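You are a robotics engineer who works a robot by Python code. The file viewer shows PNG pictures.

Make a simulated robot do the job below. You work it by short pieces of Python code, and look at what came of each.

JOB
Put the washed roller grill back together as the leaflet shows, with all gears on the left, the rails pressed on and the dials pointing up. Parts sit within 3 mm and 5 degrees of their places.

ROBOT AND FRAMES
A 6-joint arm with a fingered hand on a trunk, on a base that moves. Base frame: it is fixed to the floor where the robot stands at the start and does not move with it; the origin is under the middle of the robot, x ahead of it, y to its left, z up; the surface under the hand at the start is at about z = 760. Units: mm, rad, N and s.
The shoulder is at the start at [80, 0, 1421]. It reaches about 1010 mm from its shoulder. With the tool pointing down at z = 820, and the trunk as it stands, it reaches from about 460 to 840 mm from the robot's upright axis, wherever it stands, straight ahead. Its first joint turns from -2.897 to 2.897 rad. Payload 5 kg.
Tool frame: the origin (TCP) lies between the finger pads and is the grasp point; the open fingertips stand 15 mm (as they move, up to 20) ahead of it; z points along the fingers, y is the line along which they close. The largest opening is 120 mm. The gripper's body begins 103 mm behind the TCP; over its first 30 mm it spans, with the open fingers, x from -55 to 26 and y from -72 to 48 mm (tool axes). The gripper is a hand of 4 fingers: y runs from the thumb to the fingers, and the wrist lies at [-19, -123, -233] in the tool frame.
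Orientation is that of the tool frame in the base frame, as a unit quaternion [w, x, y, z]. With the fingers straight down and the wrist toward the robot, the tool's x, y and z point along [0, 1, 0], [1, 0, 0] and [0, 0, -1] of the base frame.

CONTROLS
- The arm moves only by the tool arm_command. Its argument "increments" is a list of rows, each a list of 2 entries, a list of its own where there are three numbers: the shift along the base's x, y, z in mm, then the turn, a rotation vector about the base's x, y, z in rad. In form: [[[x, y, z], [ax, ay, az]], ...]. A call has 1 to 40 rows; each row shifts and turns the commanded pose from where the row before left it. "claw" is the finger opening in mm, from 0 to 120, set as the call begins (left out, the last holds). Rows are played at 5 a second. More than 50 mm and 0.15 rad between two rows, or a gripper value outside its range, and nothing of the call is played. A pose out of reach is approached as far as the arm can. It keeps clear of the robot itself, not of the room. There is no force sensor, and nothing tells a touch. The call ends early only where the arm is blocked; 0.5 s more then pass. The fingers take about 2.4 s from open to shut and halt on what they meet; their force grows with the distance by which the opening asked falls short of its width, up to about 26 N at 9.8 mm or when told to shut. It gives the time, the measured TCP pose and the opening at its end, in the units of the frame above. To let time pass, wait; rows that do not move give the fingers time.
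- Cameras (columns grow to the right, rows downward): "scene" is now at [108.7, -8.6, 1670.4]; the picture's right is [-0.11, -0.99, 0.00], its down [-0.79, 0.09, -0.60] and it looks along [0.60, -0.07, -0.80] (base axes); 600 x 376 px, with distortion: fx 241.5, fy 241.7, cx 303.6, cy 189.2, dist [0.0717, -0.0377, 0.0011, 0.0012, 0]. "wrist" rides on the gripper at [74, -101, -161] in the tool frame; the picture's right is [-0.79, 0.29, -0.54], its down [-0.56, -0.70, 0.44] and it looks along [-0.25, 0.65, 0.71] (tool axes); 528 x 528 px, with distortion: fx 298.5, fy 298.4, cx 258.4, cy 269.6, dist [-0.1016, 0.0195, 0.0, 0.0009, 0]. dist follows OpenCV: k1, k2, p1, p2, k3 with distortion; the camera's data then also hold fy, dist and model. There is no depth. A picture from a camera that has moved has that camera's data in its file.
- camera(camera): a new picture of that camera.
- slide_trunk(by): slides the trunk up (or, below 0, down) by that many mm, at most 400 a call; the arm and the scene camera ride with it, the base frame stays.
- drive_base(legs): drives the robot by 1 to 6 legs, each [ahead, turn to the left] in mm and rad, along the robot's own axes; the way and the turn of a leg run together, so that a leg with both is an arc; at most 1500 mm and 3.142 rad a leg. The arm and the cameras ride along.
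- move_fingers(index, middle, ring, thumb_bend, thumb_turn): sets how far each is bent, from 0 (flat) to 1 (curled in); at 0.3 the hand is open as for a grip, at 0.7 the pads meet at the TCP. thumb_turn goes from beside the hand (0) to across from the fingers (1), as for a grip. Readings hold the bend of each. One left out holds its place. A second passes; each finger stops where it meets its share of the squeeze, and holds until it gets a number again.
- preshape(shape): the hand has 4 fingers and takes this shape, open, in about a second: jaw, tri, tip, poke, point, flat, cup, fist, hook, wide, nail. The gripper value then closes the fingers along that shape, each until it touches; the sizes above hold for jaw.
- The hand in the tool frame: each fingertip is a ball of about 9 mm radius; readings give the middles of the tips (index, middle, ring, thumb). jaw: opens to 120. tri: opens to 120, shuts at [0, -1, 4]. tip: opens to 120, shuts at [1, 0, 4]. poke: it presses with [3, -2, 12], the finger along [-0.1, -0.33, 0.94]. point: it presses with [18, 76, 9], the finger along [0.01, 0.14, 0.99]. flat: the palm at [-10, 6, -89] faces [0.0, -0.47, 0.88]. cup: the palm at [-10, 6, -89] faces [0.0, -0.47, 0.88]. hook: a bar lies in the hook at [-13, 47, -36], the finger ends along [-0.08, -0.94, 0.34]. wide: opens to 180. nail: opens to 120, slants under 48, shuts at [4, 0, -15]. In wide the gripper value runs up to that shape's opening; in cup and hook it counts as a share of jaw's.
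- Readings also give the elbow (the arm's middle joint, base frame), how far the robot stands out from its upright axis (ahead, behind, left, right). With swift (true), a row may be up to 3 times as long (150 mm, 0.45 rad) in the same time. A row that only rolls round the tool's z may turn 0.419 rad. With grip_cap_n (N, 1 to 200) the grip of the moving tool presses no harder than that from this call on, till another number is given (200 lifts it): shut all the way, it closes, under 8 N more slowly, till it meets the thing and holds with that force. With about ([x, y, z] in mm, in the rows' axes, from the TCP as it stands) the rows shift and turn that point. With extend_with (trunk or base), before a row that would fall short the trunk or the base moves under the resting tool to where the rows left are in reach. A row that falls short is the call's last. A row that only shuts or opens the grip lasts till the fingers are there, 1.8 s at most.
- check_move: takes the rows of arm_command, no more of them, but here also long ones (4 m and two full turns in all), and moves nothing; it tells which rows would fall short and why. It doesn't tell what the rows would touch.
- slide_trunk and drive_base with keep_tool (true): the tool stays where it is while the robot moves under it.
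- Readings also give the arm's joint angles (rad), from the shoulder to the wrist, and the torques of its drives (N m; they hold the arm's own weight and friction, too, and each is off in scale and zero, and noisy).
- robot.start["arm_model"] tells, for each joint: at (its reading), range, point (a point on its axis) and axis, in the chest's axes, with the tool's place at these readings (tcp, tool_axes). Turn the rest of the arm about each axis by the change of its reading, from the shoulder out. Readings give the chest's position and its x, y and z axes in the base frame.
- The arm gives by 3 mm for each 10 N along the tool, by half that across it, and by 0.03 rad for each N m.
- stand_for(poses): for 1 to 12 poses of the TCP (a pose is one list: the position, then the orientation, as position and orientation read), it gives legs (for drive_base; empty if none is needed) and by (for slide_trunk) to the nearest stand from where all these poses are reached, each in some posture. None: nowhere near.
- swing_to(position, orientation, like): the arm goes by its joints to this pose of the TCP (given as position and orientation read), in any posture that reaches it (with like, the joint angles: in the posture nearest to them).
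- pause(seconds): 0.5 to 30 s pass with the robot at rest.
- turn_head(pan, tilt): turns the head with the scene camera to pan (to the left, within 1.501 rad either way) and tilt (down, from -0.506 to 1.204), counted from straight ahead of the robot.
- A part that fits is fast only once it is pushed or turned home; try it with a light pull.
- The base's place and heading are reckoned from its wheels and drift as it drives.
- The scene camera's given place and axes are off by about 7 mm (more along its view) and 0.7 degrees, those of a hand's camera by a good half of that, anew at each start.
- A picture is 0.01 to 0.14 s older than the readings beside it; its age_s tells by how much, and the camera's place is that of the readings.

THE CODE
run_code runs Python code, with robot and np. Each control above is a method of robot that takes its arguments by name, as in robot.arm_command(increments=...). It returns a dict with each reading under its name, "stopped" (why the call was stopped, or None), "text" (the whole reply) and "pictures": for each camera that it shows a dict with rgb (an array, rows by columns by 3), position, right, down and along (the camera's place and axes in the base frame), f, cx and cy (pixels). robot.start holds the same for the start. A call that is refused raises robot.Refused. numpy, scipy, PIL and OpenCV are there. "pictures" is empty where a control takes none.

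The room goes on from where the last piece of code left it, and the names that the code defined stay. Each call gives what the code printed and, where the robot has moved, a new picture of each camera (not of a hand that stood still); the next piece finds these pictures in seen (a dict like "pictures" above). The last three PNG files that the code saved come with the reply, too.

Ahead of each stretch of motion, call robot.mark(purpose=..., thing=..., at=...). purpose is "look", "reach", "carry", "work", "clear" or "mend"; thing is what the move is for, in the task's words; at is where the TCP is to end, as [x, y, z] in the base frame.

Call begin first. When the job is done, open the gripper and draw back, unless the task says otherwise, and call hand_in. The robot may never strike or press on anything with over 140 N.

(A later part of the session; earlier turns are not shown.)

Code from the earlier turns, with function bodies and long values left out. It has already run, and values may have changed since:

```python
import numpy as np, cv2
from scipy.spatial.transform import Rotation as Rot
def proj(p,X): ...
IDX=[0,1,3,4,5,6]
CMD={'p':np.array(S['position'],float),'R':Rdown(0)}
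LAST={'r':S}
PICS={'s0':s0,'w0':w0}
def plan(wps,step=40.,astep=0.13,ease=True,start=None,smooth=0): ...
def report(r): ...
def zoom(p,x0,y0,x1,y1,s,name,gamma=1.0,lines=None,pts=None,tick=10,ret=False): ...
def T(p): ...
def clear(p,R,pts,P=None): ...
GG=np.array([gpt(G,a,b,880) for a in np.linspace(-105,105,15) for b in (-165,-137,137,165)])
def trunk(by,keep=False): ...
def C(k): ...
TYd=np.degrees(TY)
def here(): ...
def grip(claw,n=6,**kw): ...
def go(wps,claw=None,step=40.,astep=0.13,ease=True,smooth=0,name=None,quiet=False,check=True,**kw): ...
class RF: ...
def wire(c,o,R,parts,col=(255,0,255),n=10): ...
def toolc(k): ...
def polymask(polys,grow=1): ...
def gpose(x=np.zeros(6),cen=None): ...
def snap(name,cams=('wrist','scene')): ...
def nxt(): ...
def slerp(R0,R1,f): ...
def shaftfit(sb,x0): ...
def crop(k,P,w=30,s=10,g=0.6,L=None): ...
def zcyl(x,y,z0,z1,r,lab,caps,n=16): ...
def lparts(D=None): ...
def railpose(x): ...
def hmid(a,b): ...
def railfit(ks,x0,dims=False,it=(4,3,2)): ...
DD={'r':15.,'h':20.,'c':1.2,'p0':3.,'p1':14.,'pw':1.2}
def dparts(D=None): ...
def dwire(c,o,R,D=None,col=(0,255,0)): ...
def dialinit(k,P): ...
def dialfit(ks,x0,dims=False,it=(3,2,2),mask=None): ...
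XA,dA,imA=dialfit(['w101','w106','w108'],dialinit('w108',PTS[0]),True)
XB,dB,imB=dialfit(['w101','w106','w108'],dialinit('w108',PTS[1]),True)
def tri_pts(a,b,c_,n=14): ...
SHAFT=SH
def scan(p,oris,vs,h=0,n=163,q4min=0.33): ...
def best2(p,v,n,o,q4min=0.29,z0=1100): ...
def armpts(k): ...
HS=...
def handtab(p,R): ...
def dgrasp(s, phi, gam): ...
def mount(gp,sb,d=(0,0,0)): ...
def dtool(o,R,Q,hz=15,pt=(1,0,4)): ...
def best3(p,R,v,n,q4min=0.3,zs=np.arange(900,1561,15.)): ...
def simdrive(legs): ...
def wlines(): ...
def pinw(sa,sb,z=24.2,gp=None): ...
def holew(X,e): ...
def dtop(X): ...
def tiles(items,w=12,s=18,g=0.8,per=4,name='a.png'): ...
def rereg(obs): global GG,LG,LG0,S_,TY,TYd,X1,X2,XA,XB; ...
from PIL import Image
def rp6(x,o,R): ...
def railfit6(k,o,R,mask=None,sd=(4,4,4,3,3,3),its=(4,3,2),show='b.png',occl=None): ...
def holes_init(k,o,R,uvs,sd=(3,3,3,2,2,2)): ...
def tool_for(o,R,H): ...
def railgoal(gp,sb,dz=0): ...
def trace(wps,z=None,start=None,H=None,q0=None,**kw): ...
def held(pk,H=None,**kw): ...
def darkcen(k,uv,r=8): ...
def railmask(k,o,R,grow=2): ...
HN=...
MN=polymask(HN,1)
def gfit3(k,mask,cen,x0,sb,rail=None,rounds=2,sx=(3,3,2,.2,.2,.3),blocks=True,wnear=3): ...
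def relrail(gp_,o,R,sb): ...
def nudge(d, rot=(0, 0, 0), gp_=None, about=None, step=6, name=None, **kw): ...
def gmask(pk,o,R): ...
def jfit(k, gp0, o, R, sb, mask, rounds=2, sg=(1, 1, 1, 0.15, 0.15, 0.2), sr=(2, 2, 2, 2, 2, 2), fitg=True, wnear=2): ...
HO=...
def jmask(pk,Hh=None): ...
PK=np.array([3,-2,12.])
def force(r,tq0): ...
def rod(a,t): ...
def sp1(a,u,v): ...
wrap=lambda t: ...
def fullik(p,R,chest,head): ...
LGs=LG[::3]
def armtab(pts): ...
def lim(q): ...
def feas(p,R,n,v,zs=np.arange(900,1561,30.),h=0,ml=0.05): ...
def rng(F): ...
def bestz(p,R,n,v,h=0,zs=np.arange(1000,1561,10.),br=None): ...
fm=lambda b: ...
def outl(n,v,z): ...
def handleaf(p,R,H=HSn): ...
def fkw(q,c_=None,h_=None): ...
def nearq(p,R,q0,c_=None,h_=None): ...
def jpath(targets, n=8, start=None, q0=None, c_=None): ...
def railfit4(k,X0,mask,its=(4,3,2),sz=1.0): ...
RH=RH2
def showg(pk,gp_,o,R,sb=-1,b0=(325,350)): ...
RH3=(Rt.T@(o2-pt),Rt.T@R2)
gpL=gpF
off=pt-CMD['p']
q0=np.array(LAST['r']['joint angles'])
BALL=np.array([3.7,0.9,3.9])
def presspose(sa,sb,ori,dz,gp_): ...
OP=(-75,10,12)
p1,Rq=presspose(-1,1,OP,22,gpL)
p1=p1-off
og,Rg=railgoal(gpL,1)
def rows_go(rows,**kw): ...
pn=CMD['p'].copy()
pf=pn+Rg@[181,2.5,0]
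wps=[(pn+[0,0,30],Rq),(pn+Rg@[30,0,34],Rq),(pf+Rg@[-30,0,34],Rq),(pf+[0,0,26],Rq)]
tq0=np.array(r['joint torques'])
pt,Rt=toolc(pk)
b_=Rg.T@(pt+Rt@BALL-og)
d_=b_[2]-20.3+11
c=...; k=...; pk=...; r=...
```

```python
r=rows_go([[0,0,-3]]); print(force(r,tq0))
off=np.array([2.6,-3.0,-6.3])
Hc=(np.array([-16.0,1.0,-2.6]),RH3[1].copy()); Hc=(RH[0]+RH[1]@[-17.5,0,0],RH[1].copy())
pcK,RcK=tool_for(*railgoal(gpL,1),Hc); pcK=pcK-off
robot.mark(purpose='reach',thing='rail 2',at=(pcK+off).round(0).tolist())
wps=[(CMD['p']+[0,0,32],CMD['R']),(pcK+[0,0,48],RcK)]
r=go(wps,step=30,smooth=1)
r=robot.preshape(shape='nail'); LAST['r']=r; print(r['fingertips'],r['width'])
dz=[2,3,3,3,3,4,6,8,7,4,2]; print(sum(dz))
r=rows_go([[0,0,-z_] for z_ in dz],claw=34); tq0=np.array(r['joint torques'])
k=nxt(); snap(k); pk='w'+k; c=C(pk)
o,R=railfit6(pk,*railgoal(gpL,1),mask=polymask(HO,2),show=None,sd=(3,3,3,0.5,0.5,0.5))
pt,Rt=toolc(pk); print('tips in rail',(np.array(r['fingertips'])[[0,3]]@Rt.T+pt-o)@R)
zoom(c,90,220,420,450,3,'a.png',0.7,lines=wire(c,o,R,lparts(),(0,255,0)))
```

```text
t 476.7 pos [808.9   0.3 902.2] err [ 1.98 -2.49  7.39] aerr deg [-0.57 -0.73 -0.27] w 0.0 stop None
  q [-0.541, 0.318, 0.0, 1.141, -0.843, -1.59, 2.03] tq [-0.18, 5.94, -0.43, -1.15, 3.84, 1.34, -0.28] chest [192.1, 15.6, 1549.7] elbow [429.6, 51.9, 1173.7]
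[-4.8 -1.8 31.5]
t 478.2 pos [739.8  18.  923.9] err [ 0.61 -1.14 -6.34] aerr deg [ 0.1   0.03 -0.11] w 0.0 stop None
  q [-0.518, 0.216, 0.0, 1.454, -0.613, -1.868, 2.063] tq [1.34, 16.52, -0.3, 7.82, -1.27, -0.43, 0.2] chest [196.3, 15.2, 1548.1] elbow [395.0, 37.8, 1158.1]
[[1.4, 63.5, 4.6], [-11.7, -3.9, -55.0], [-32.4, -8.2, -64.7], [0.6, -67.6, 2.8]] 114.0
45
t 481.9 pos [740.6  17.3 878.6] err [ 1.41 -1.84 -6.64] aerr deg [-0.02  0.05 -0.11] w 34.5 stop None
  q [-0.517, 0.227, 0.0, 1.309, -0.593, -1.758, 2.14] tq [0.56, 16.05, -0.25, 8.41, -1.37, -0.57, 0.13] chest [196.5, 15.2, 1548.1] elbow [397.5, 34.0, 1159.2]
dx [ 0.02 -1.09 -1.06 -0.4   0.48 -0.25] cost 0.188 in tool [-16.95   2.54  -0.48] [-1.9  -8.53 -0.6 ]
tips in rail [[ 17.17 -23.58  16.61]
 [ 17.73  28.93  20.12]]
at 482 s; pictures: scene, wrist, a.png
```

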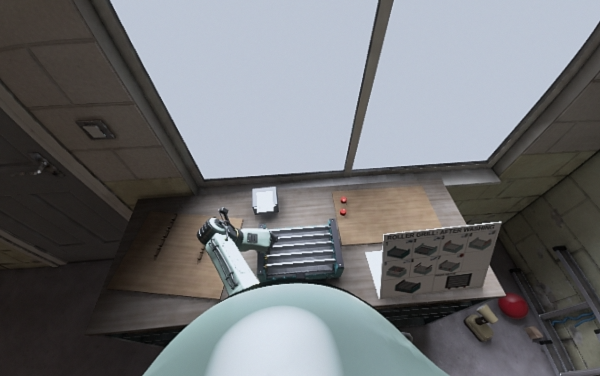

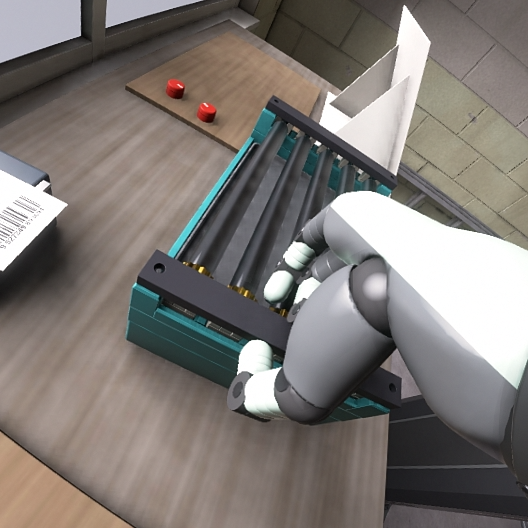

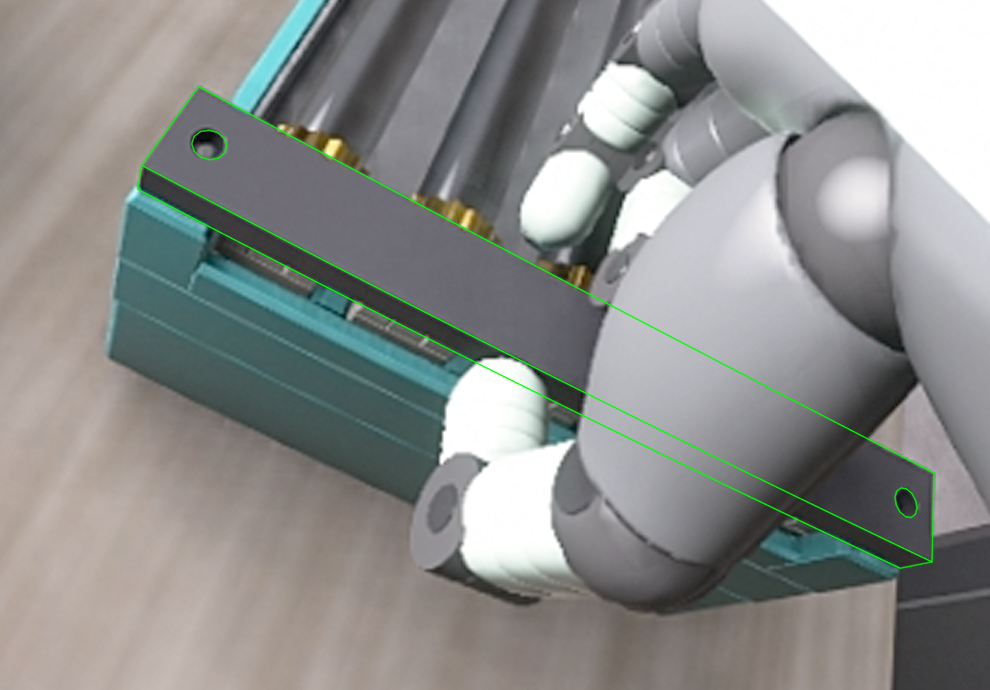

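```python
r=go([(CMD['p']+Rg@[0,-0.8,-5.8],CMD['R'])],step=3.5,ease=False); print(force(r,tq0))
r=grip(0,1,grip_cap_n=6); tq0=np.array(r['joint torques'])
k=nxt(); snap(k); pka='w'+k
robot.mark(purpose='work',thing='rail 2',at=(CMD['p']+off+[0,0,5]).round(0).tolist())
k=nxt(); r=go([(CMD['p']+[0,0,5],CMD['R'])],step=2.5,ease=False,name=k); pk='w'+k
print(force(r,tq0),r['fingertips'])
for k_ in (pka,pk):
    o_,R_=railfit6(k_,o,R,mask=polymask(HN,2),show=None,its=(4,3,2),sd=(3,3,4,0.5,1,0.5))
    print(T(o_).round(2),np.degrees(Rot.from_matrix(Rg.T@R_).as_rotvec()).round(2))
ims=[np.vstack([zoom(C(k_),125,235,225,335,5,'',0.6,ret=True),zoom(C(k_),320,350,420,430,5,'',0.6,ret=True)]) for k_ in(pka,pk)]; Image.fromarray(np.hstack(ims)).save('a.png')
```

```text
t 482.6 pos [741.2  16.1 874.4] err [ 2.18 -2.25 -5.04] aerr deg [-0.    0.16 -0.11] w 34.5 stop None
  q [-0.515, 0.229, 0.0, 1.292, -0.592, -1.744, 2.147] tq [1.43, 15.6, -0.34, 7.69, -1.29, -0.44, 0.19] chest [196.5, 15.2, 1548.1] elbow [397.5, 34.0, 1159.2]
[-0.9  1.3  2.7]
t 484.3 pos [741.   16.4 874.4] err [ 1.98 -1.95 -5.04] aerr deg [-0.02  0.05 -0.11] w 18.7 stop None
  q [-0.517, 0.227, 0.0, 1.292, -0.592, -1.744, 2.149] tq [1.25, 16.34, -0.38, 8.29, -1.41, -0.59, 0.15] chest [196.4, 15.4, 1548.1] elbow [397.5, 34.0, 1159.2]
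  tips [[5.0, 16.1, -14.9], [-10.7, -4.0, -64.3], [-33.3, -7.9, -73.2], [2.9, -20.7, -15.8]] bend [0.73, 0.98, 0.99, 0.48, 1.0]
t 485.0 pos [740.7  17.2 874.4] err [  1.68  -1.15 -10.04] aerr deg [ 0.11  0.14 -0.1 ] w 17.6 stop None
  q [-0.517, 0.227, 0.0, 1.299, -0.592, -1.749, 2.145] tq [0.77, 18.94, -0.41, 9.87, -2.16, -0.57, 0.25] chest [197.7, 15.7, 1549.0] elbow [397.3, 39.6, 1163.6]
[-0.3 -0.3 -5.6] [[5.0, 17.3, -14.5], [-10.9, -2.8, -69.0], [-33.0, -5.1, -76.4], [2.9, -20.7, -15.8]]
dx [ 0.39  1.81  1.36 -0.05 -0.35  0.23] cost 0.173 in tool [-15.91   1.26  -6.41] [-1.95 -8.17 -0.77]
[699.21 194.67 879.01] [-0.45  0.13 -0.02]
dx [-0.84  0.03 -0.23 -0.06  0.12 -0.08] cost 0.198 in tool [-16.03   2.06  -4.54] [-2.14 -8.46 -0.54]
[697.98 192.88 877.43] [-0.46  0.6  -0.33]
at 485 s; pictures: scene, wrist, a.png
```

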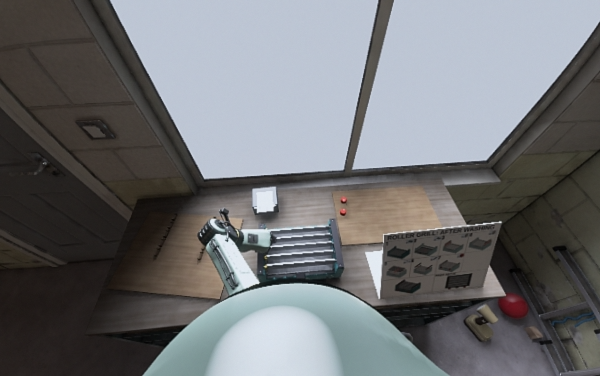

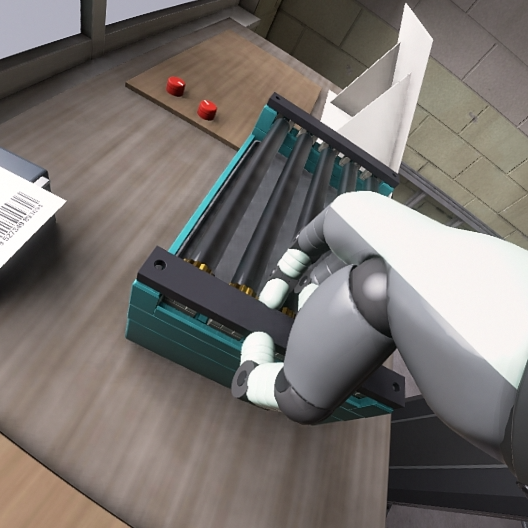

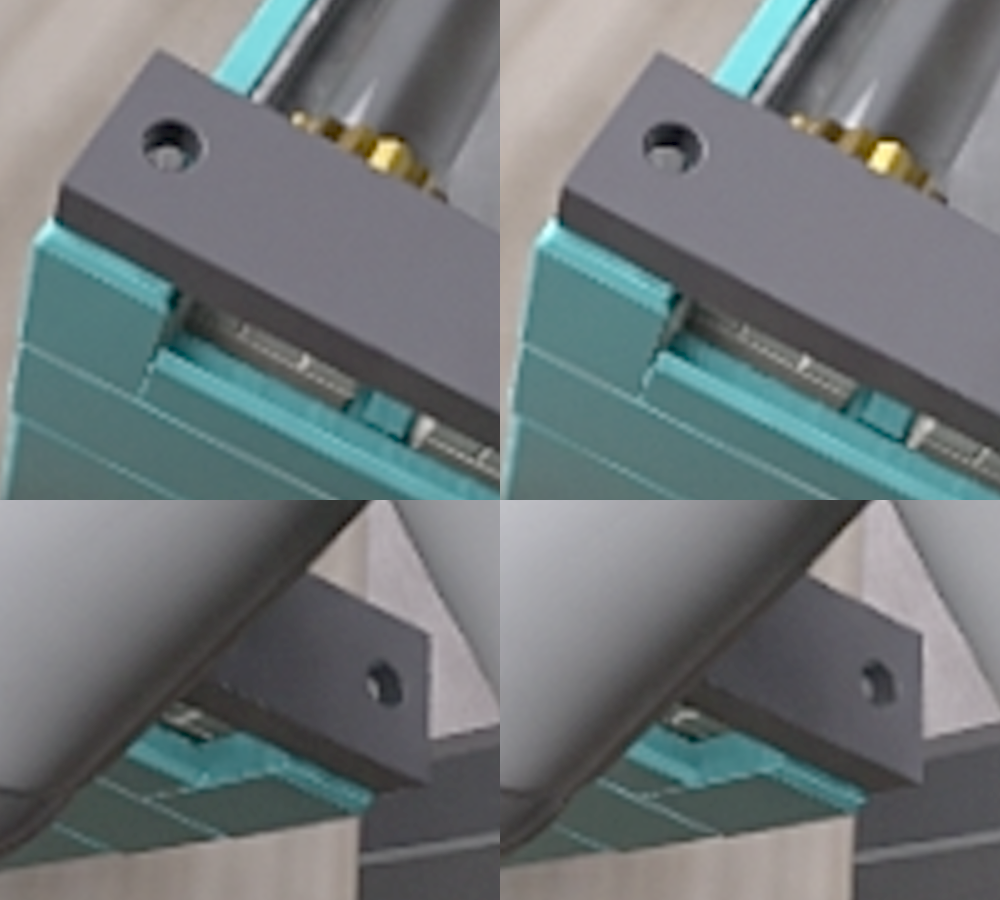

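```python
robot.mark(purpose='clear',thing='rail 2',at=(CMD['p']+off+[0,0,40]).round(0).tolist())
r=grip(36,1)
k=nxt(); snap(k)
c_,h_=here(); gp=gpose()
def listq(p,R,zs):
    for z in zs:
        c2=c_.copy(); c2[2]=z
        for q,pts in fullik(p,R,c2,h_):
            print('  ',z,q[IDX].round(2),'lim %.2f'%lim(q),'leaf %.0f grill %.0f tab %.0f'%(clear(p,R,pts,LGs).min(),clear(p,R,pts,GG)[:4].min(),armtab(pts)),'elbow',T(pts[3]).round(0),'wrist',T(pts[5]).round(0))
print(LAST['r']['joint angles'],XA[2]-TYd,XB[2]-TYd)
for X,g_,sb in((XA,(1,12,0),-1),(XB,(-1,20,20),1)):
    Q=dgrasp(*g_); print(g_,'pick'); listq(*dtool(*railpose(X),Q),(1200,1250,1300,1350)); print('mount'); listq(*dtool(*mount(gp,sb,(-25,0,0)),Q),(1400,1480,1550))
```

```text
t 486.4 pos [741.5  15.8 876.4] err [ 2.48 -2.55 -8.04] aerr deg [-0.02  0.05 -0.11] w 36.2 stop None
  q [-0.517, 0.227, 0.0, 1.304, -0.593, -1.752, 2.142] tq [0.93, 15.81, -0.39, 7.75, -1.32, -0.43, 0.2] chest [196.9, 15.7, 1549.8] elbow [397.3, 39.6, 1163.6]
  tips [[2.7, 26.3, -14.0], [-11.4, -4.2, -56.6], [-33.5, -8.1, -66.4], [3.2, -29.4, -15.6]] bend [0.7, 0.94, 0.96, 0.48, 1.0]
[-0.517, 0.227, 0.0, 1.304, -0.593, -1.752, 2.142] 167.31666855923075 -25.33866938489153
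(1, 12, 0) pick
   1200 [ 0.24  0.86  0.95 -0.65 -1.61  1.57] lim 0.40 leaf 185 grill 45 tab 135 elbow [595.  -1. 965.] wrist [ 927.  -68. 1008.]
   1200 [ 0.24  0.86  0.95  2.49  1.61 -1.57] lim 0.37 leaf 185 grill 45 tab 135 elbow [595.  -1. 965.] wrist [ 927.  -68. 1008.]
   1250 [ 0.24  0.85  0.83 -0.65 -1.5   1.65] lim 0.51 leaf 181 grill 69 tab 136 elbow [ 592.   -0. 1011.] wrist [ 927.  -68. 1008.]
   1250 [ 0.24  0.85  0.83  2.49  1.5  -1.49] lim 0.37 leaf 181 grill 69 tab 136 elbow [ 592.   -0. 1011.] wrist [ 927.  -68. 1008.]
   1300 [ 0.24  0.87  0.63 -0.67 -1.37  1.75] lim 0.36 leaf 178 grill 89 tab 136 elbow [ 597.   -1. 1068.] wrist [ 927.  -68. 1008.]
   1300 [ 0.24  0.87  0.63  2.48  1.37 -1.39] lim 0.36 leaf 178 grill 89 tab 136 elbow [ 597.   -1. 1068.] wrist [ 927.  -68. 1008.]
mount
   1400 [ 1.37 -0.23  1.5   1.27 -1.91  2.88] lim 0.08 leaf 119 grill 166 tab 67 elbow [254. 119. 995.] wrist [ 328. -186.  858.]
   1400 [ 1.37 -0.23  1.5  -1.87  1.91 -0.26] lim 0.08 leaf 119 grill 166 tab 67 elbow [254. 119. 995.] wrist [ 328. -186.  858.]
   1480 [ 1.37 -0.11  1.13  1.2  -1.83  2.63] lim 0.18 leaf 119 grill 166 tab 67 elbow [ 265.   74. 1071.] wrist [ 328. -186.  858.]
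   1480 [ 1.37 -0.11  1.13 -1.94  1.83 -0.52] lim 0.18 leaf 119 grill 166 tab 67 elbow [ 265.   74. 1071.] wrist [ 328. -186.  858.]
   1550 [ 1.37  0.1   0.57  1.14 -1.69  2.31] lim 0.30 leaf 119 grill 166 tab 67 elbow [ 286.  -11. 1149.] wrist [ 328. -186.  858.]
   1550 [ 1.37  0.1   0.57 -2.    1.69 -0.84] lim 0.30 leaf 119 grill 166 tab 67 elbow [ 286.  -11. 1149.] wrist [ 328. -186.  858.]
(-1, 20, 20) pick
   1200 [ 0.23  1.07  0.53 -0.7  -1.81  1.26] lim 0.20 leaf 181 grill 84 tab 140 elbow [ 636.   -6. 1039.] wrist [ 971.  -71. 1011.]
   1200 [ 0.23  1.07  0.53  2.44  1.81 -1.88] lim 0.20 leaf 181 grill 84 tab 140 elbow [ 636.   -6. 1039.] wrist [ 971.  -71. 1011.]
mount
   1400 [-1.27 -0.24  1.33 -1.3  -1.95 -3.09] lim -0.09 leaf 362 grill 183 tab 46 elbow [252.  10. 995.] wrist [326. 284. 805.]
   1400 [-1.27 -0.24  1.33  1.84  1.95  0.05] lim 0.06 leaf 362 grill 183 tab 46 elbow [252.  10. 995.] wrist [326. 284. 805.]
   1480 [-1.27 -0.07  0.86 -1.2  -1.85 -2.78] lim 0.16 leaf 374 grill 183 tab 46 elbow [ 270.   77. 1071.] wrist [326. 284. 805.]
   1480 [-1.27 -0.07  0.86  1.94  1.85  0.36] lim 0.16 leaf 374 grill 183 tab 46 elbow [ 270.   77. 1071.] wrist [326. 284. 805.]
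at 486 s; pictures: scene, wrist
```

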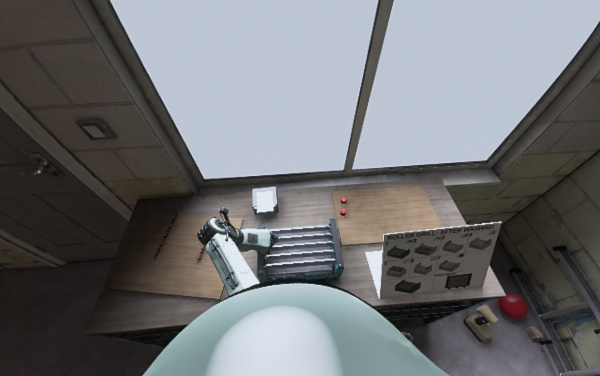

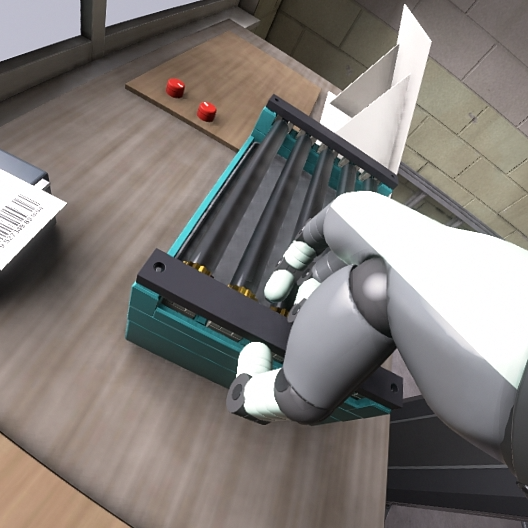

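```python
def torows(wps,start=None):
    p0,R0=start or (CMD['p'],CMD['R']); rows=[]
    for p,R in wps: rows.append([(p-p0).tolist(),Rot.from_matrix(R@R0.T).as_rotvec().tolist()]); p0,R0=p,R
    return rows
def pickq(p,R,z,sign=-1):
    c2=c_.copy(); c2[2]=z; return [q for q,_ in fullik(p,R,c2,h_) if np.sign(q[5])==sign][0]
for g_,sb,z in(((1,12,0),-1,1540),((-1,20,20),1,1480)):
    Q=dgrasp(*g_); qa=pickq(*dtool(*mount(gp,sb,(-45,0,0)),Q),z); qb=pickq(*dtool(*mount(gp,sb,(5,0,0)),Q),z)
    wps=jpath([qa],n=24)+[fkw(qa+(qb-qa)*f_) for f_ in(.33,.66,1)]
    res=robot.check_move(increments=torows(wps)); print(qa[IDX].round(2),qb[IDX].round(2)); print(res['text'][:900]); print()
```

```text
[ 1.45  0.04  0.71  1.09 -1.77  2.35] [ 1.26  0.08  0.65  1.23 -1.65  2.39]
every row is in reach
fingertips at the last pose, as now bent (base frame): [[544.0, -175.0, 794.0], [498.0, -196.0, 817.0], [493.0, -199.0, 840.0], [528.0, -229.0, 794.0]]

[-1.35 -0.08  0.87 -1.13 -1.91 -2.76] [-1.14 -0.04  0.83 -1.3  -1.77 -2.81]
every row is in reach
fingertips at the last pose, as now bent (base frame): [[584.0, -19.0, 869.0], [548.0, 21.0, 860.0], [532.0, 22.0, 842.0], [595.0, 33.0, 850.0]]
at 486 s; pictures: scene, wrist
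```

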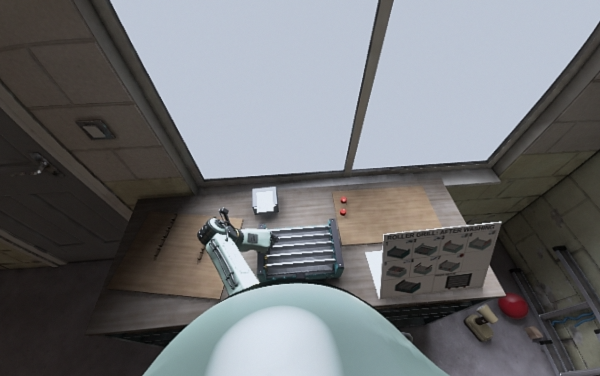

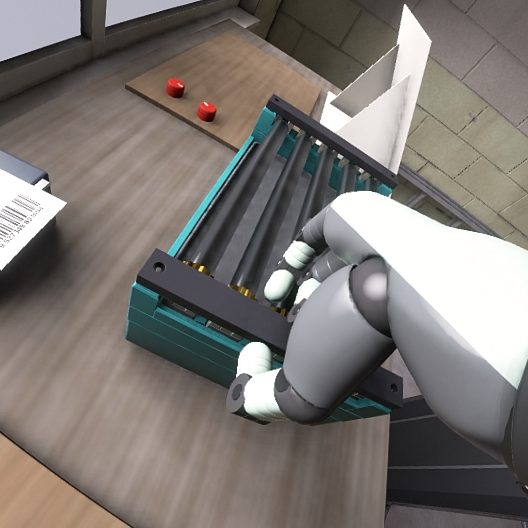

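```python
gp=gpose(); res=[]
for k_ in PICS:
    if k_[0]!='w' or 'rd' not in PICS[k_]: continue
    c=C(k_)
    for sb in(1,-1):
        P=mount(gp,sb,(-5,0,0))[0]; d=P-c['position']; u=proj(c,P)[0]; dl=gp[1].T@d
        if d@c['along']>0 and dl[0]>15 and 10<u[0]<518 and 10<u[1]<518 and MN[int(u[1]),int(u[0])]: res.append((round(np.linalg.norm(d)),k_,sb,dl.round(0).tolist(),u.round(0).tolist()))
res.sort(); 
for x in res[:40]: print(x)
```

```text
(225, 'w142', 1, [139.0, 26.0, -175.0], [43.0, 378.0])
(225, 'w143', 1, [141.0, 28.0, -173.0], [42.0, 374.0])
(227, 'w31', -1, [35.0, -0.0, -225.0], [175.0, 499.0])
(228, 'w30', -1, [37.0, 1.0, -225.0], [178.0, 499.0])
(229, 'w28', -1, [48.0, 1.0, -224.0], [192.0, 504.0])
(230, 'w29', -1, [48.0, 1.0, -225.0], [191.0, 505.0])
(238, 'w141', 1, [137.0, 28.0, -192.0], [24.0, 391.0])
(288, 'w143', -1, [141.0, -183.0, -173.0], [305.0, 492.0])
(290, 'w142', -1, [139.0, -185.0, -175.0], [305.0, 496.0])
(299, 'w141', -1, [137.0, -183.0, -192.0], [283.0, 511.0])
(389, 'w32', -1, [161.0, -102.0, -340.0], [234.0, 487.0])
(391, 'w32', 1, [161.0, 109.0, -340.0], [190.0, 307.0])
(396, 'w26', -1, [264.0, 7.0, -295.0], [155.0, 494.0])
(403, 'w25', -1, [186.0, 9.0, -358.0], [71.0, 453.0])
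(417, 'w24', -1, [213.0, 9.0, -358.0], [91.0, 465.0])
(420, 'w1', -1, [159.0, 18.0, -389.0], [147.0, 325.0])
(452, 'w26', 1, [264.0, 218.0, -295.0], [226.0, 335.0])
(460, 'w25', 1, [186.0, 220.0, -358.0], [168.0, 307.0])
(471, 'w24', 1, [213.0, 220.0, -358.0], [179.0, 319.0])
(478, 'w1', 1, [159.0, 229.0, -389.0], [35.0, 212.0])
(480, 'w23', -1, [254.0, -2.0, -407.0], [101.0, 464.0])
(523, 'w23', 1, [254.0, 209.0, -407.0], [173.0, 329.0])
at 486 s; pictures: none, as the robot has not moved
```

```python
def shaftw(gp_,sb,L=9.5,r=2.9):
    o=gp_[0]+gp_[1]@SHAFT[sb]; t=np.linspace(0,2*np.pi,17); return [([o+gp_[1]@[-l,r*np.cos(a),r*np.sin(a)] for a in t],(255,0,255)) for l in(0,L)]
ims=[]
for k_,sb in(('w143',1),('w143',-1),('w142',1),('w31',-1),('w164',-1),('w163',-1)):
    c=C(k_); u=np.round(proj(c,mount(gp,sb,(-5,0,0))[0])[0]); ims.append(zoom(c,u[0]-25,u[1]-25,u[0]+25,u[1]+25,10,'',0.55,ret=True))
Image.fromarray(np.vstack([np.hstack(ims[:3]),np.hstack(ims[3:])])).save('a.png')
zoom(C('w143'),0,280,400,528,3.5,'b.png',0.6)
```

```text
at 486 s; pictures: a.png, b.png
```

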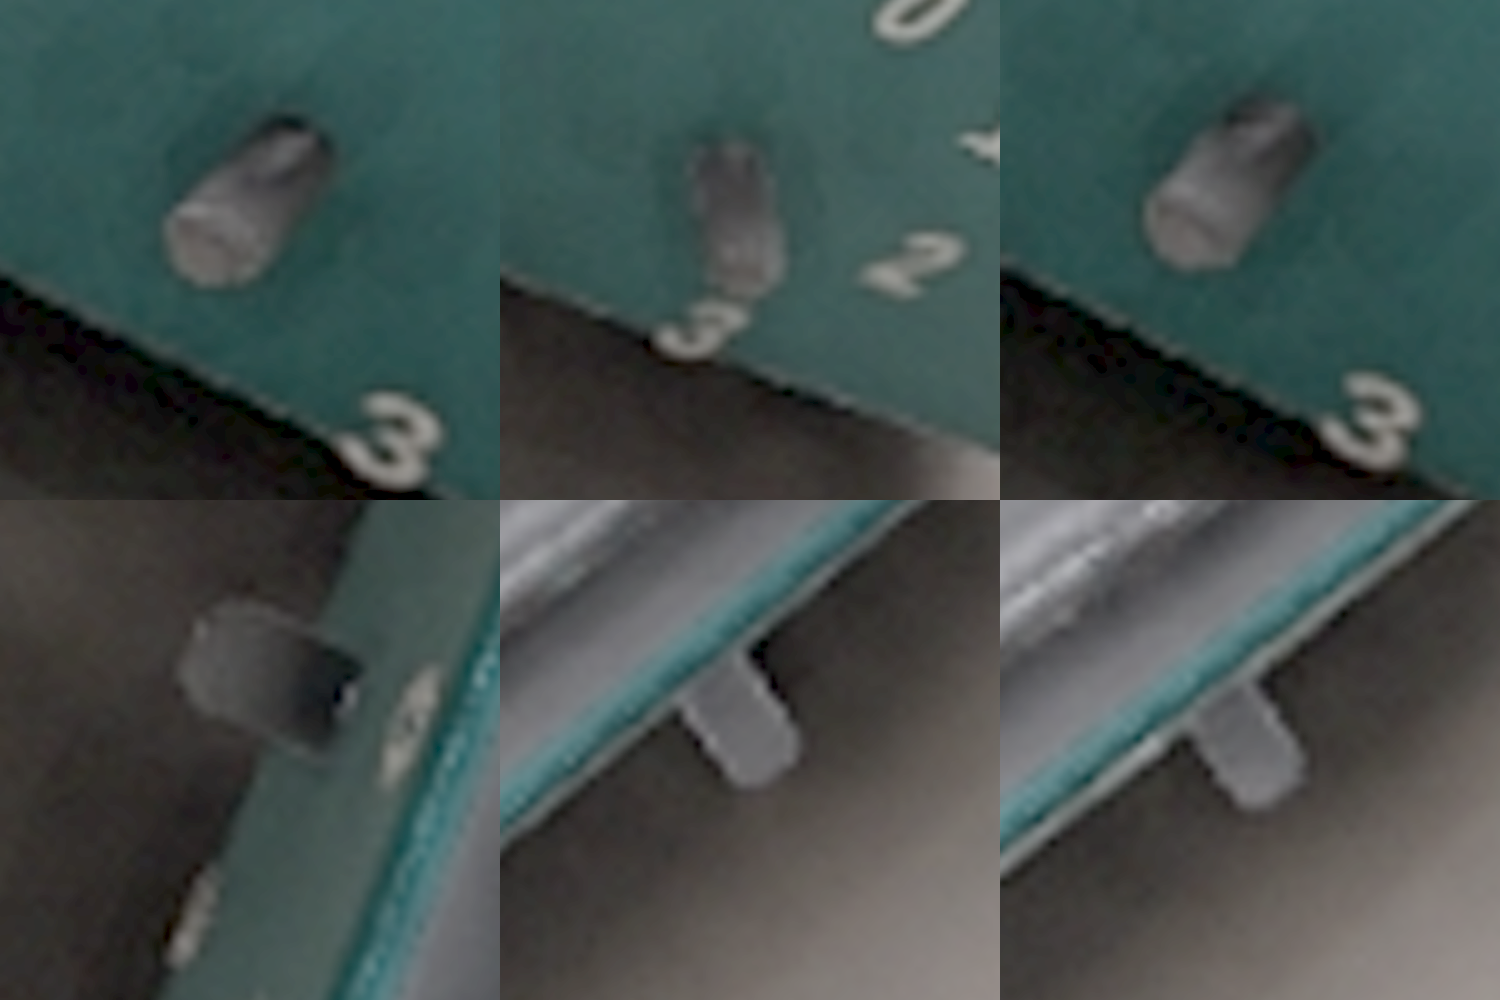

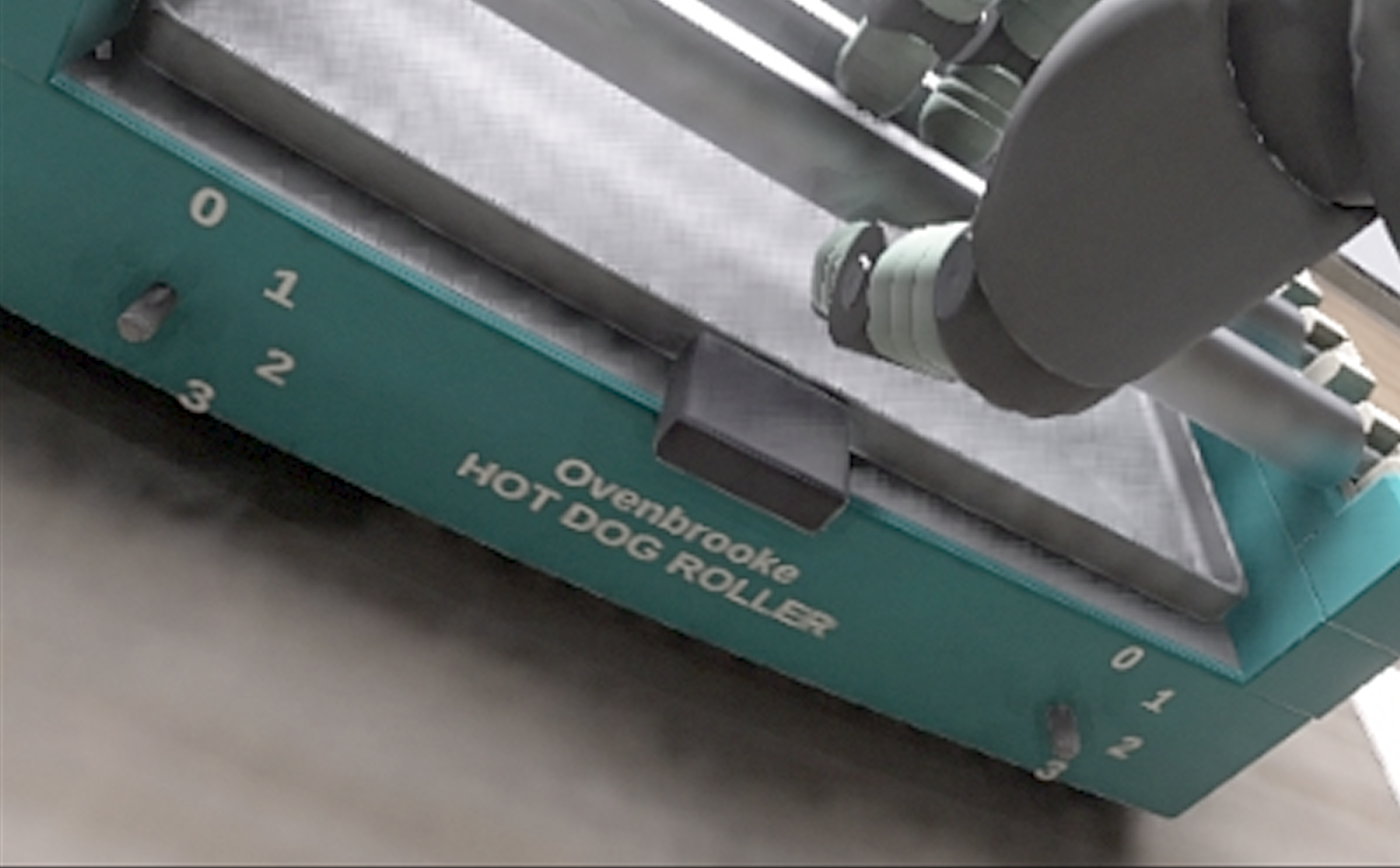

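```python
HT=np.vstack([HS,[[-38,45,-48,11],[-35,15,-45,11],[-13,48,-42,11],[-42,0,-100,14],[1,0,9,17]]])
def boxd(P,lo,hi): return np.linalg.norm(np.maximum(np.maximum(lo-P,P-hi),0),axis=1)
def handcl(p,R,H=None):
    H=HT if H is None else H; P=p+H[:,:3]@R.T; g_=gpose(); L=(P-g_[0])@g_[1]; PT=T(P); r_=H[:,3]
    dg=np.minimum(boxd(L,np.array([-105,-166,-105]),np.array([105,166,27])),boxd(L,np.array([-130,-22,-45]),np.array([-100,22,-25])))
    dt=boxd(PT,np.array([477,-760,715]),np.array([1100,860,758])); dl=np.linalg.norm(P[:,None]-LGs[None],axis=2).min(1)
    return np.array([(dg-r_).min(),(dt-r_).min(),(dl-r_).min()])
def armcl(p,R,pts):
    g_=gpose(); S=[(pts[a]*(1-f_)+pts[b]*f_,r_) for a,b,r_ in((1,3,60),(3,4,52),(4,5,46),(5,6,52)) for f_ in np.linspace(0,1,7)]; P=np.array([s[0] for s in S]); r_=np.array([s[1] for s in S])
    return np.array([(boxd((P-g_[0])@g_[1],np.array([-130,-166,-105]),np.array([105,166,27]))-r_).min(),(boxd(T(P),np.array([477,-760,0]),np.array([1100,860,758]))-r_).min(),clear(p,R,pts,LGs).min()])
def tr2(wps,z=None,start=None,q0=None,show=True,**kw):
    rows,ps=plan(wps,start=start,**kw); c2,h2=here(); q=np.array(LAST['r']['joint angles']) if q0 is None else q0
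    if z is not None: c2=c2.copy(); c2[2]=z
    for p,R in ps:
        S=fullik(p,R,c2,h2)
        if not S: print(T(p).round(0),'out of reach'); continue
        qn,pts=min(S,key=lambda x:np.abs(x[0]-q).sum())
        if show: print(T(p).round(0),qn[IDX].round(2),'lim %.2f dq %.2f'%(lim(qn),np.abs(qn-q).max()),'hand',handcl(p,R).round(0),'arm',armcl(p,R,pts).round(0))
        q=qn
    return q
gA=(1,14,0); QA=dgrasp(*gA); pA,RA=dtool(*railpose(XA),QA,hz=16); zA=1325
c_,h_=here(); qA=pickq(pA,RA,zA); print(qA[IDX].round(2))
up=c_[2]-zA
wps=[(CMD['p']+[0,0,35],CMD['R'])]; wps+=jpath([(pA+[0,0,up],RA)],start=wps[0])
q=tr2(wps,smooth=2,step=45)
```

```text
[ 0.24  0.86  0.58 -0.68 -1.29  1.82]
[724. 191. 903.] [-0.5   0.23  1.37 -0.61 -1.8   2.08] lim 0.21 dq 0.07 hand [-12. 120. 382.] arm [146. 268. 401.]
[746. 178. 917.] [-0.45  0.26  1.37 -0.62 -1.8   2.05] lim 0.21 dq 0.04 hand [  2. 133. 370.] arm [155. 281. 391.]
[777. 158. 924.] [-0.39  0.31  1.31 -0.62 -1.76  2.02] lim 0.25 dq 0.06 hand [  9. 140. 356.] arm [158. 288. 377.]
[810. 132. 929.] [-0.32  0.37  1.24 -0.63 -1.71  2.  ] lim 0.30 dq 0.08 hand [ 15. 145. 340.] arm [161. 292. 362.]
[841. 103. 934.] [-0.25  0.43  1.16 -0.64 -1.66  1.98] lim 0.35 dq 0.08 hand [ 35. 151. 324.] arm [166. 297. 347.]
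[868.  70. 941.] [-0.19  0.48  1.09 -0.64 -1.61  1.95] lim 0.40 dq 0.07 hand [ 61. 157. 308.] arm [173. 303. 331.]
[892.  36. 949.] [-0.12  0.54  1.01 -0.65 -1.57  1.93] lim 0.44 dq 0.07 hand [ 86. 165. 293.] arm [183. 310. 316.]
[913.  -1. 957.] [-0.06  0.59  0.94 -0.65 -1.52  1.91] lim 0.49 dq 0.07 hand [108. 173. 279.] arm [195. 318. 301.]
[930. -39. 966.] [ 0.    0.65  0.87 -0.66 -1.47  1.89] lim 0.54 dq 0.07 hand [124. 183. 266.] arm [208. 327. 287.]
[944. -79. 976.] [ 0.06  0.7   0.81 -0.66 -1.43  1.87] lim 0.54 dq 0.07 hand [139. 193. 256.] arm [221. 336. 275.]
[ 954. -118.  987.] [ 0.12  0.75  0.74 -0.67 -1.39  1.85] lim 0.47 dq 0.07 hand [155. 203. 249.] arm [234. 346. 265.]
[ 960. -155.  997.] [ 0.17  0.79  0.68 -0.68 -1.35  1.84] lim 0.41 dq 0.06 hand [172. 213. 245.] arm [245. 355. 257.]
[ 964. -183. 1005.] [ 0.21  0.83  0.62 -0.68 -1.31  1.83] lim 0.35 dq 0.05 hand [186. 221. 244.] arm [254. 362. 254.]
[ 966. -203. 1010.] [ 0.24  0.86  0.58 -0.68 -1.29  1.82] lim 0.31 dq 0.04 hand [197. 227. 245.] arm [259. 367. 252.]
at 486 s; pictures: none, as the robot has not moved
```

```python
zA=1335; up=c_[2]-zA
robot.mark(purpose='reach',thing='dial 1',at=pA.round(0).tolist())
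wps=[(CMD['p']+[0,0,50],CMD['R'])]; wps+=jpath([(pA+[0,0,up]-off,RA)],start=wps[0])
r=go(wps,smooth=2,step=45)
k=nxt(); snap(k); print(k)
r=robot.preshape(shape='tip'); LAST['r']=r; print(r['fingertips'],r['width'])
r=trunk(-(r['position'][2]-pA[2]-60))
k=nxt(); snap(k); pk='w'+k; c=C(pk); print(k,r['fingertips'])
zoom(c,150,230,400,430,4,'a.png',0.8,lines=wire(c,*railpose(XA),dparts())+wire(c,*railpose(XB),dparts()))
```

```text
t 489.8 pos [ 888.6 -431.6  999.1] err [ 3.04 -3.55 -7.37] aerr deg [0.26 0.13 0.16] w 36.2 stop None
  q [0.243, 0.878, 0.0, 0.527, -0.688, -1.26, 1.84] tq [0.45, 28.68, -0.42, 8.97, -1.49, 0.01, 0.21] chest [196.7, 15.6, 1546.9] elbow [579.4, -147.8, 1314.7]
190
[[0.4, 68.0, 3.1], [-10.4, -4.1, -56.4], [-33.5, -8.1, -66.4], [1.4, -67.7, 2.4]] 109.1
t 493.2 pos [ 887.5 -433.3  847.6] err [ 1.94 -5.25 -3.77] aerr deg [ 0.18  0.15 -0.07] w 109.0 stop None
  q [0.243, 0.876, 0.0, 0.531, -0.688, -1.262, 1.838] tq [0.96, 28.66, -0.59, 8.44, -1.48, 0.19, 0.16] chest [196.3, 15.6, 1391.8] elbow [580.8, -146.3, 1162.8]
191 [[0.4, 68.0, 3.1], [-10.4, -4.1, -56.4], [-33.5, -8.1, -66.4], [-0.1, -69.7, 2.0]]
at 494 s; pictures: scene, wrist, a.png
```

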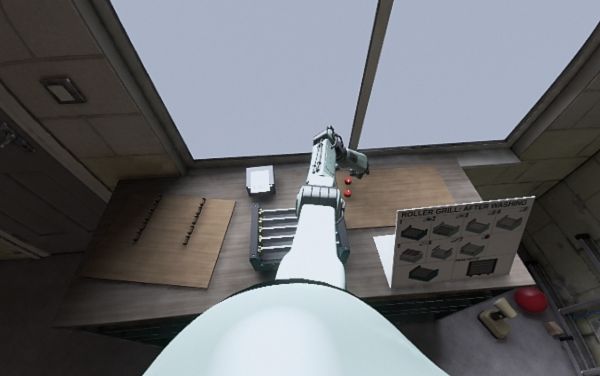

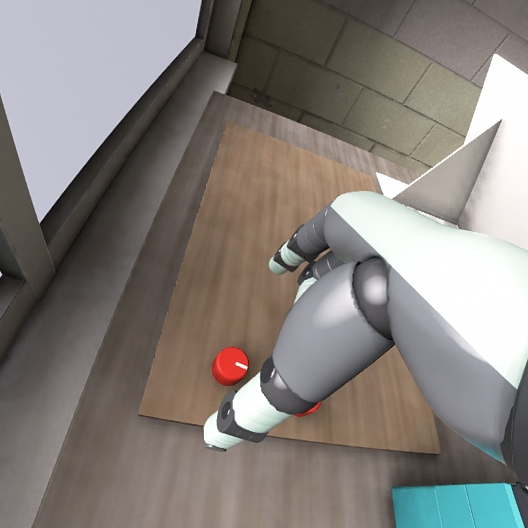

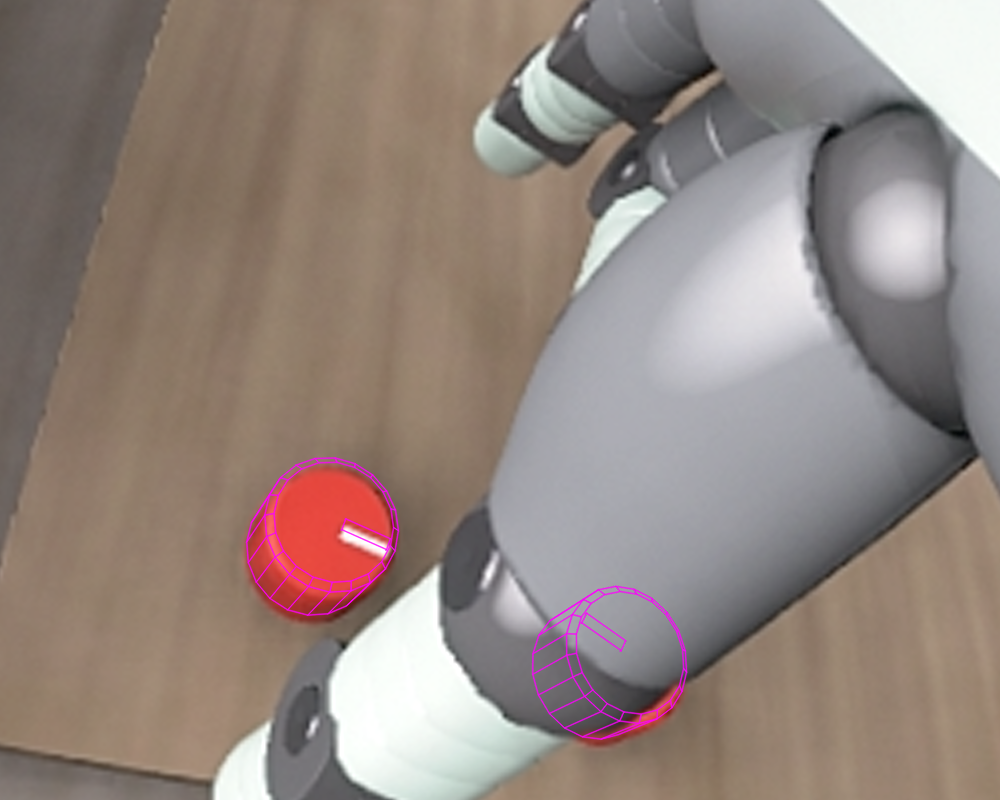

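```python
Mth=polymask([[(200,430),(217,418),(218,400),(233,389),(259,371),(261,360),(272,355),(290,310),(400,300),(400,450),(200,460)]],1)
Xn,_,im=dialfit([pk],XA,mask=Mth)
Xn2,dd,im2=dialfit([pk],Xn,dims=True,mask=Mth); print(dict(zip(DD,np.array(list(DD.values()))+dd)))
raw=zoom(c,204,338,260,394,16,'',0.8,ret=True)
Image.fromarray(np.hstack([raw,np.vstack([im,im2])])).save('a.png')
```

```text
[ 0.26  1.62  1.61 -0.77] T [ 967.9 -201.9  765. ] pointer 168.9
[-0.09  0.04 -0.9  -0.37  0.04  0.7   0.31 -0.16 -0.16 -0.03] T [ 967.8 -201.9  764.6] pointer 168.0
{'r': np.float64(14.837335934376975), 'h': np.float64(20.99920607025797), 'c': np.float64(2.00961149750653), 'p0': np.float64(1.9371189568942755), 'p1': np.float64(12.537104641406389), 'pw': np.float64(1.266510673157592)}
at 494 s; pictures: a.png
```

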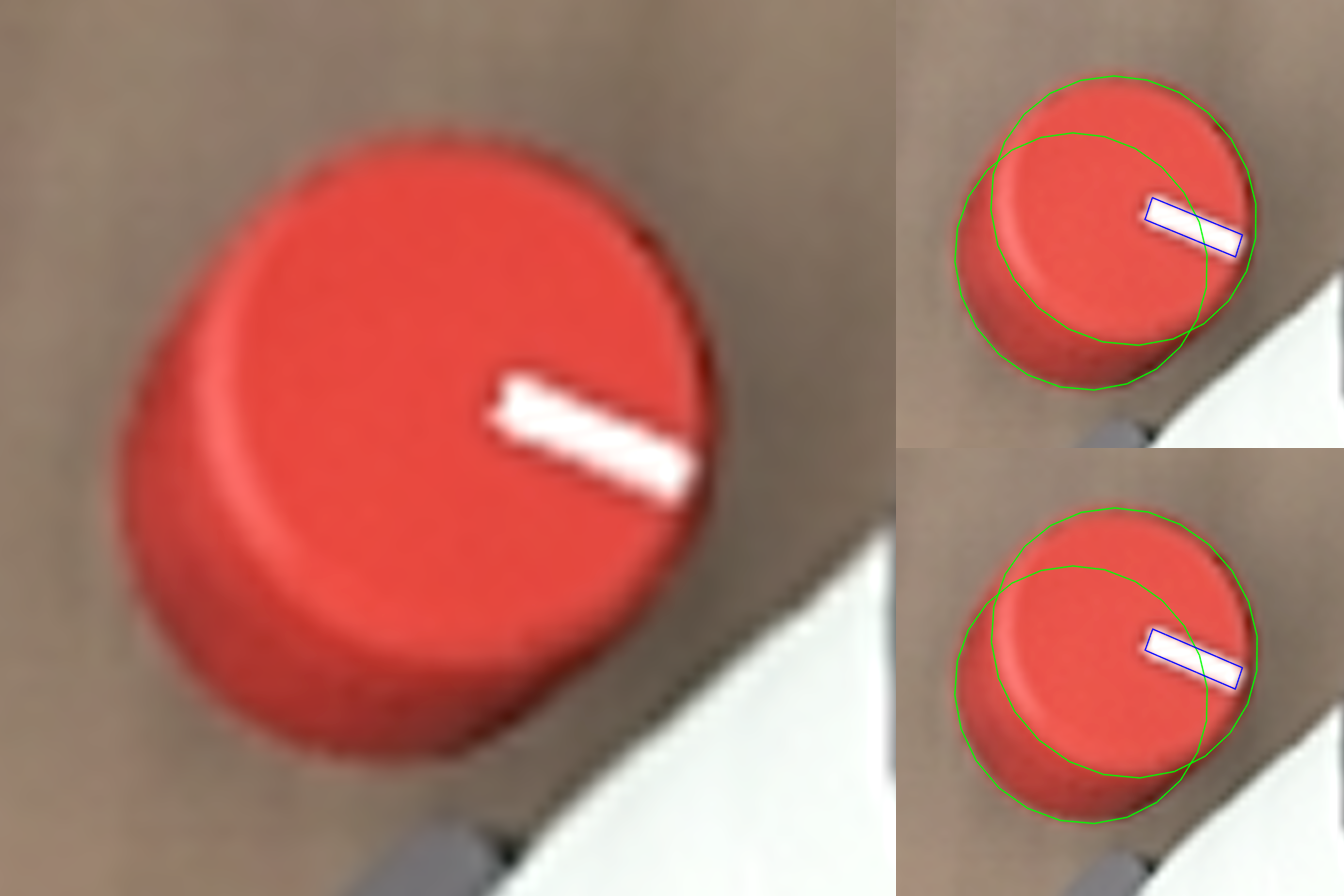

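```python
DD.update(h=20.8,c=1.9,p0=2.0,p1=12.6,r=14.85)
Xn,_,im=dialfit([pk],Xn2,mask=Mth); XA=Xn.copy()
PTP=(1,1.2,4)
pA,RA=dtool(*railpose(np.r_[XA[:3],0]),QA,hz=16,pt=PTP)
pt,Rt=toolc(pk); d=pA-pt; d[2]=0; print(d,np.degrees(Rot.from_matrix(RA@CMD['R'].T).as_rotvec()))
rows,ps=plan([(CMD['p']+d,RA)],step=max(np.linalg.norm(d)/3,0.3),astep=0.01,ease=False)
r=robot.arm_command(increments=rows[:7]+[[[0,0,0],[0,0,0]]]*max(0,6-len(rows)),claw=42); LAST['r']=r; assert len(rows)<=7; CMD['p'],CMD['R']=ps[-1]; report(r)
r=trunk(-(r['position'][2]-pA[2]-7))
k=nxt(); snap(k); pk='w'+k; c=C(pk); print(k,r['fingertips'],r['width'])
zoom(c,200,260,320,390,8,'a.png',0.8,lines=dwire(c,*railpose(XA)))
```

```text
[-0.1  -0.17  0.53 -0.39] T [ 967.7 -202.1  764.2] pointer 168.6
[0.28 4.55 0.  ] [ 0.   -0.    1.24]
t 497.3 pos [ 888.  -426.3  845.1] err [ 2.16 -2.8  -6.27] aerr deg [ 0.19  0.17 -0.36] w 43.9 stop None
  q [0.237, 0.85, 0.0, 0.579, -0.682, -1.274, 1.815] tq [0.64, 29.04, -0.28, 8.45, -1.4, 0.14, 0.17] chest [196.6, 15.4, 1391.8] elbow [575.2, -141.3, 1151.7]
t 498.4 pos [ 888.5 -426.7  793.4] err [ 2.66 -3.2  -5.97] aerr deg [ 0.19  0.17 -0.36] w 43.5 stop None
  q [0.237, 0.852, 0.0, 0.578, -0.682, -1.272, 1.815] tq [0.39, 28.86, -0.42, 8.22, -1.5, 0.22, 0.2] chest [196.7, 14.6, 1339.8] elbow [575.2, -141.8, 1101.2]
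192 [[0.2, 29.9, 4.3], [-11.1, -3.7, -55.7], [-33.6, -7.5, -65.0], [0.2, -32.4, 4.2]] 43.5
at 498 s; pictures: scene, wrist, a.png
```

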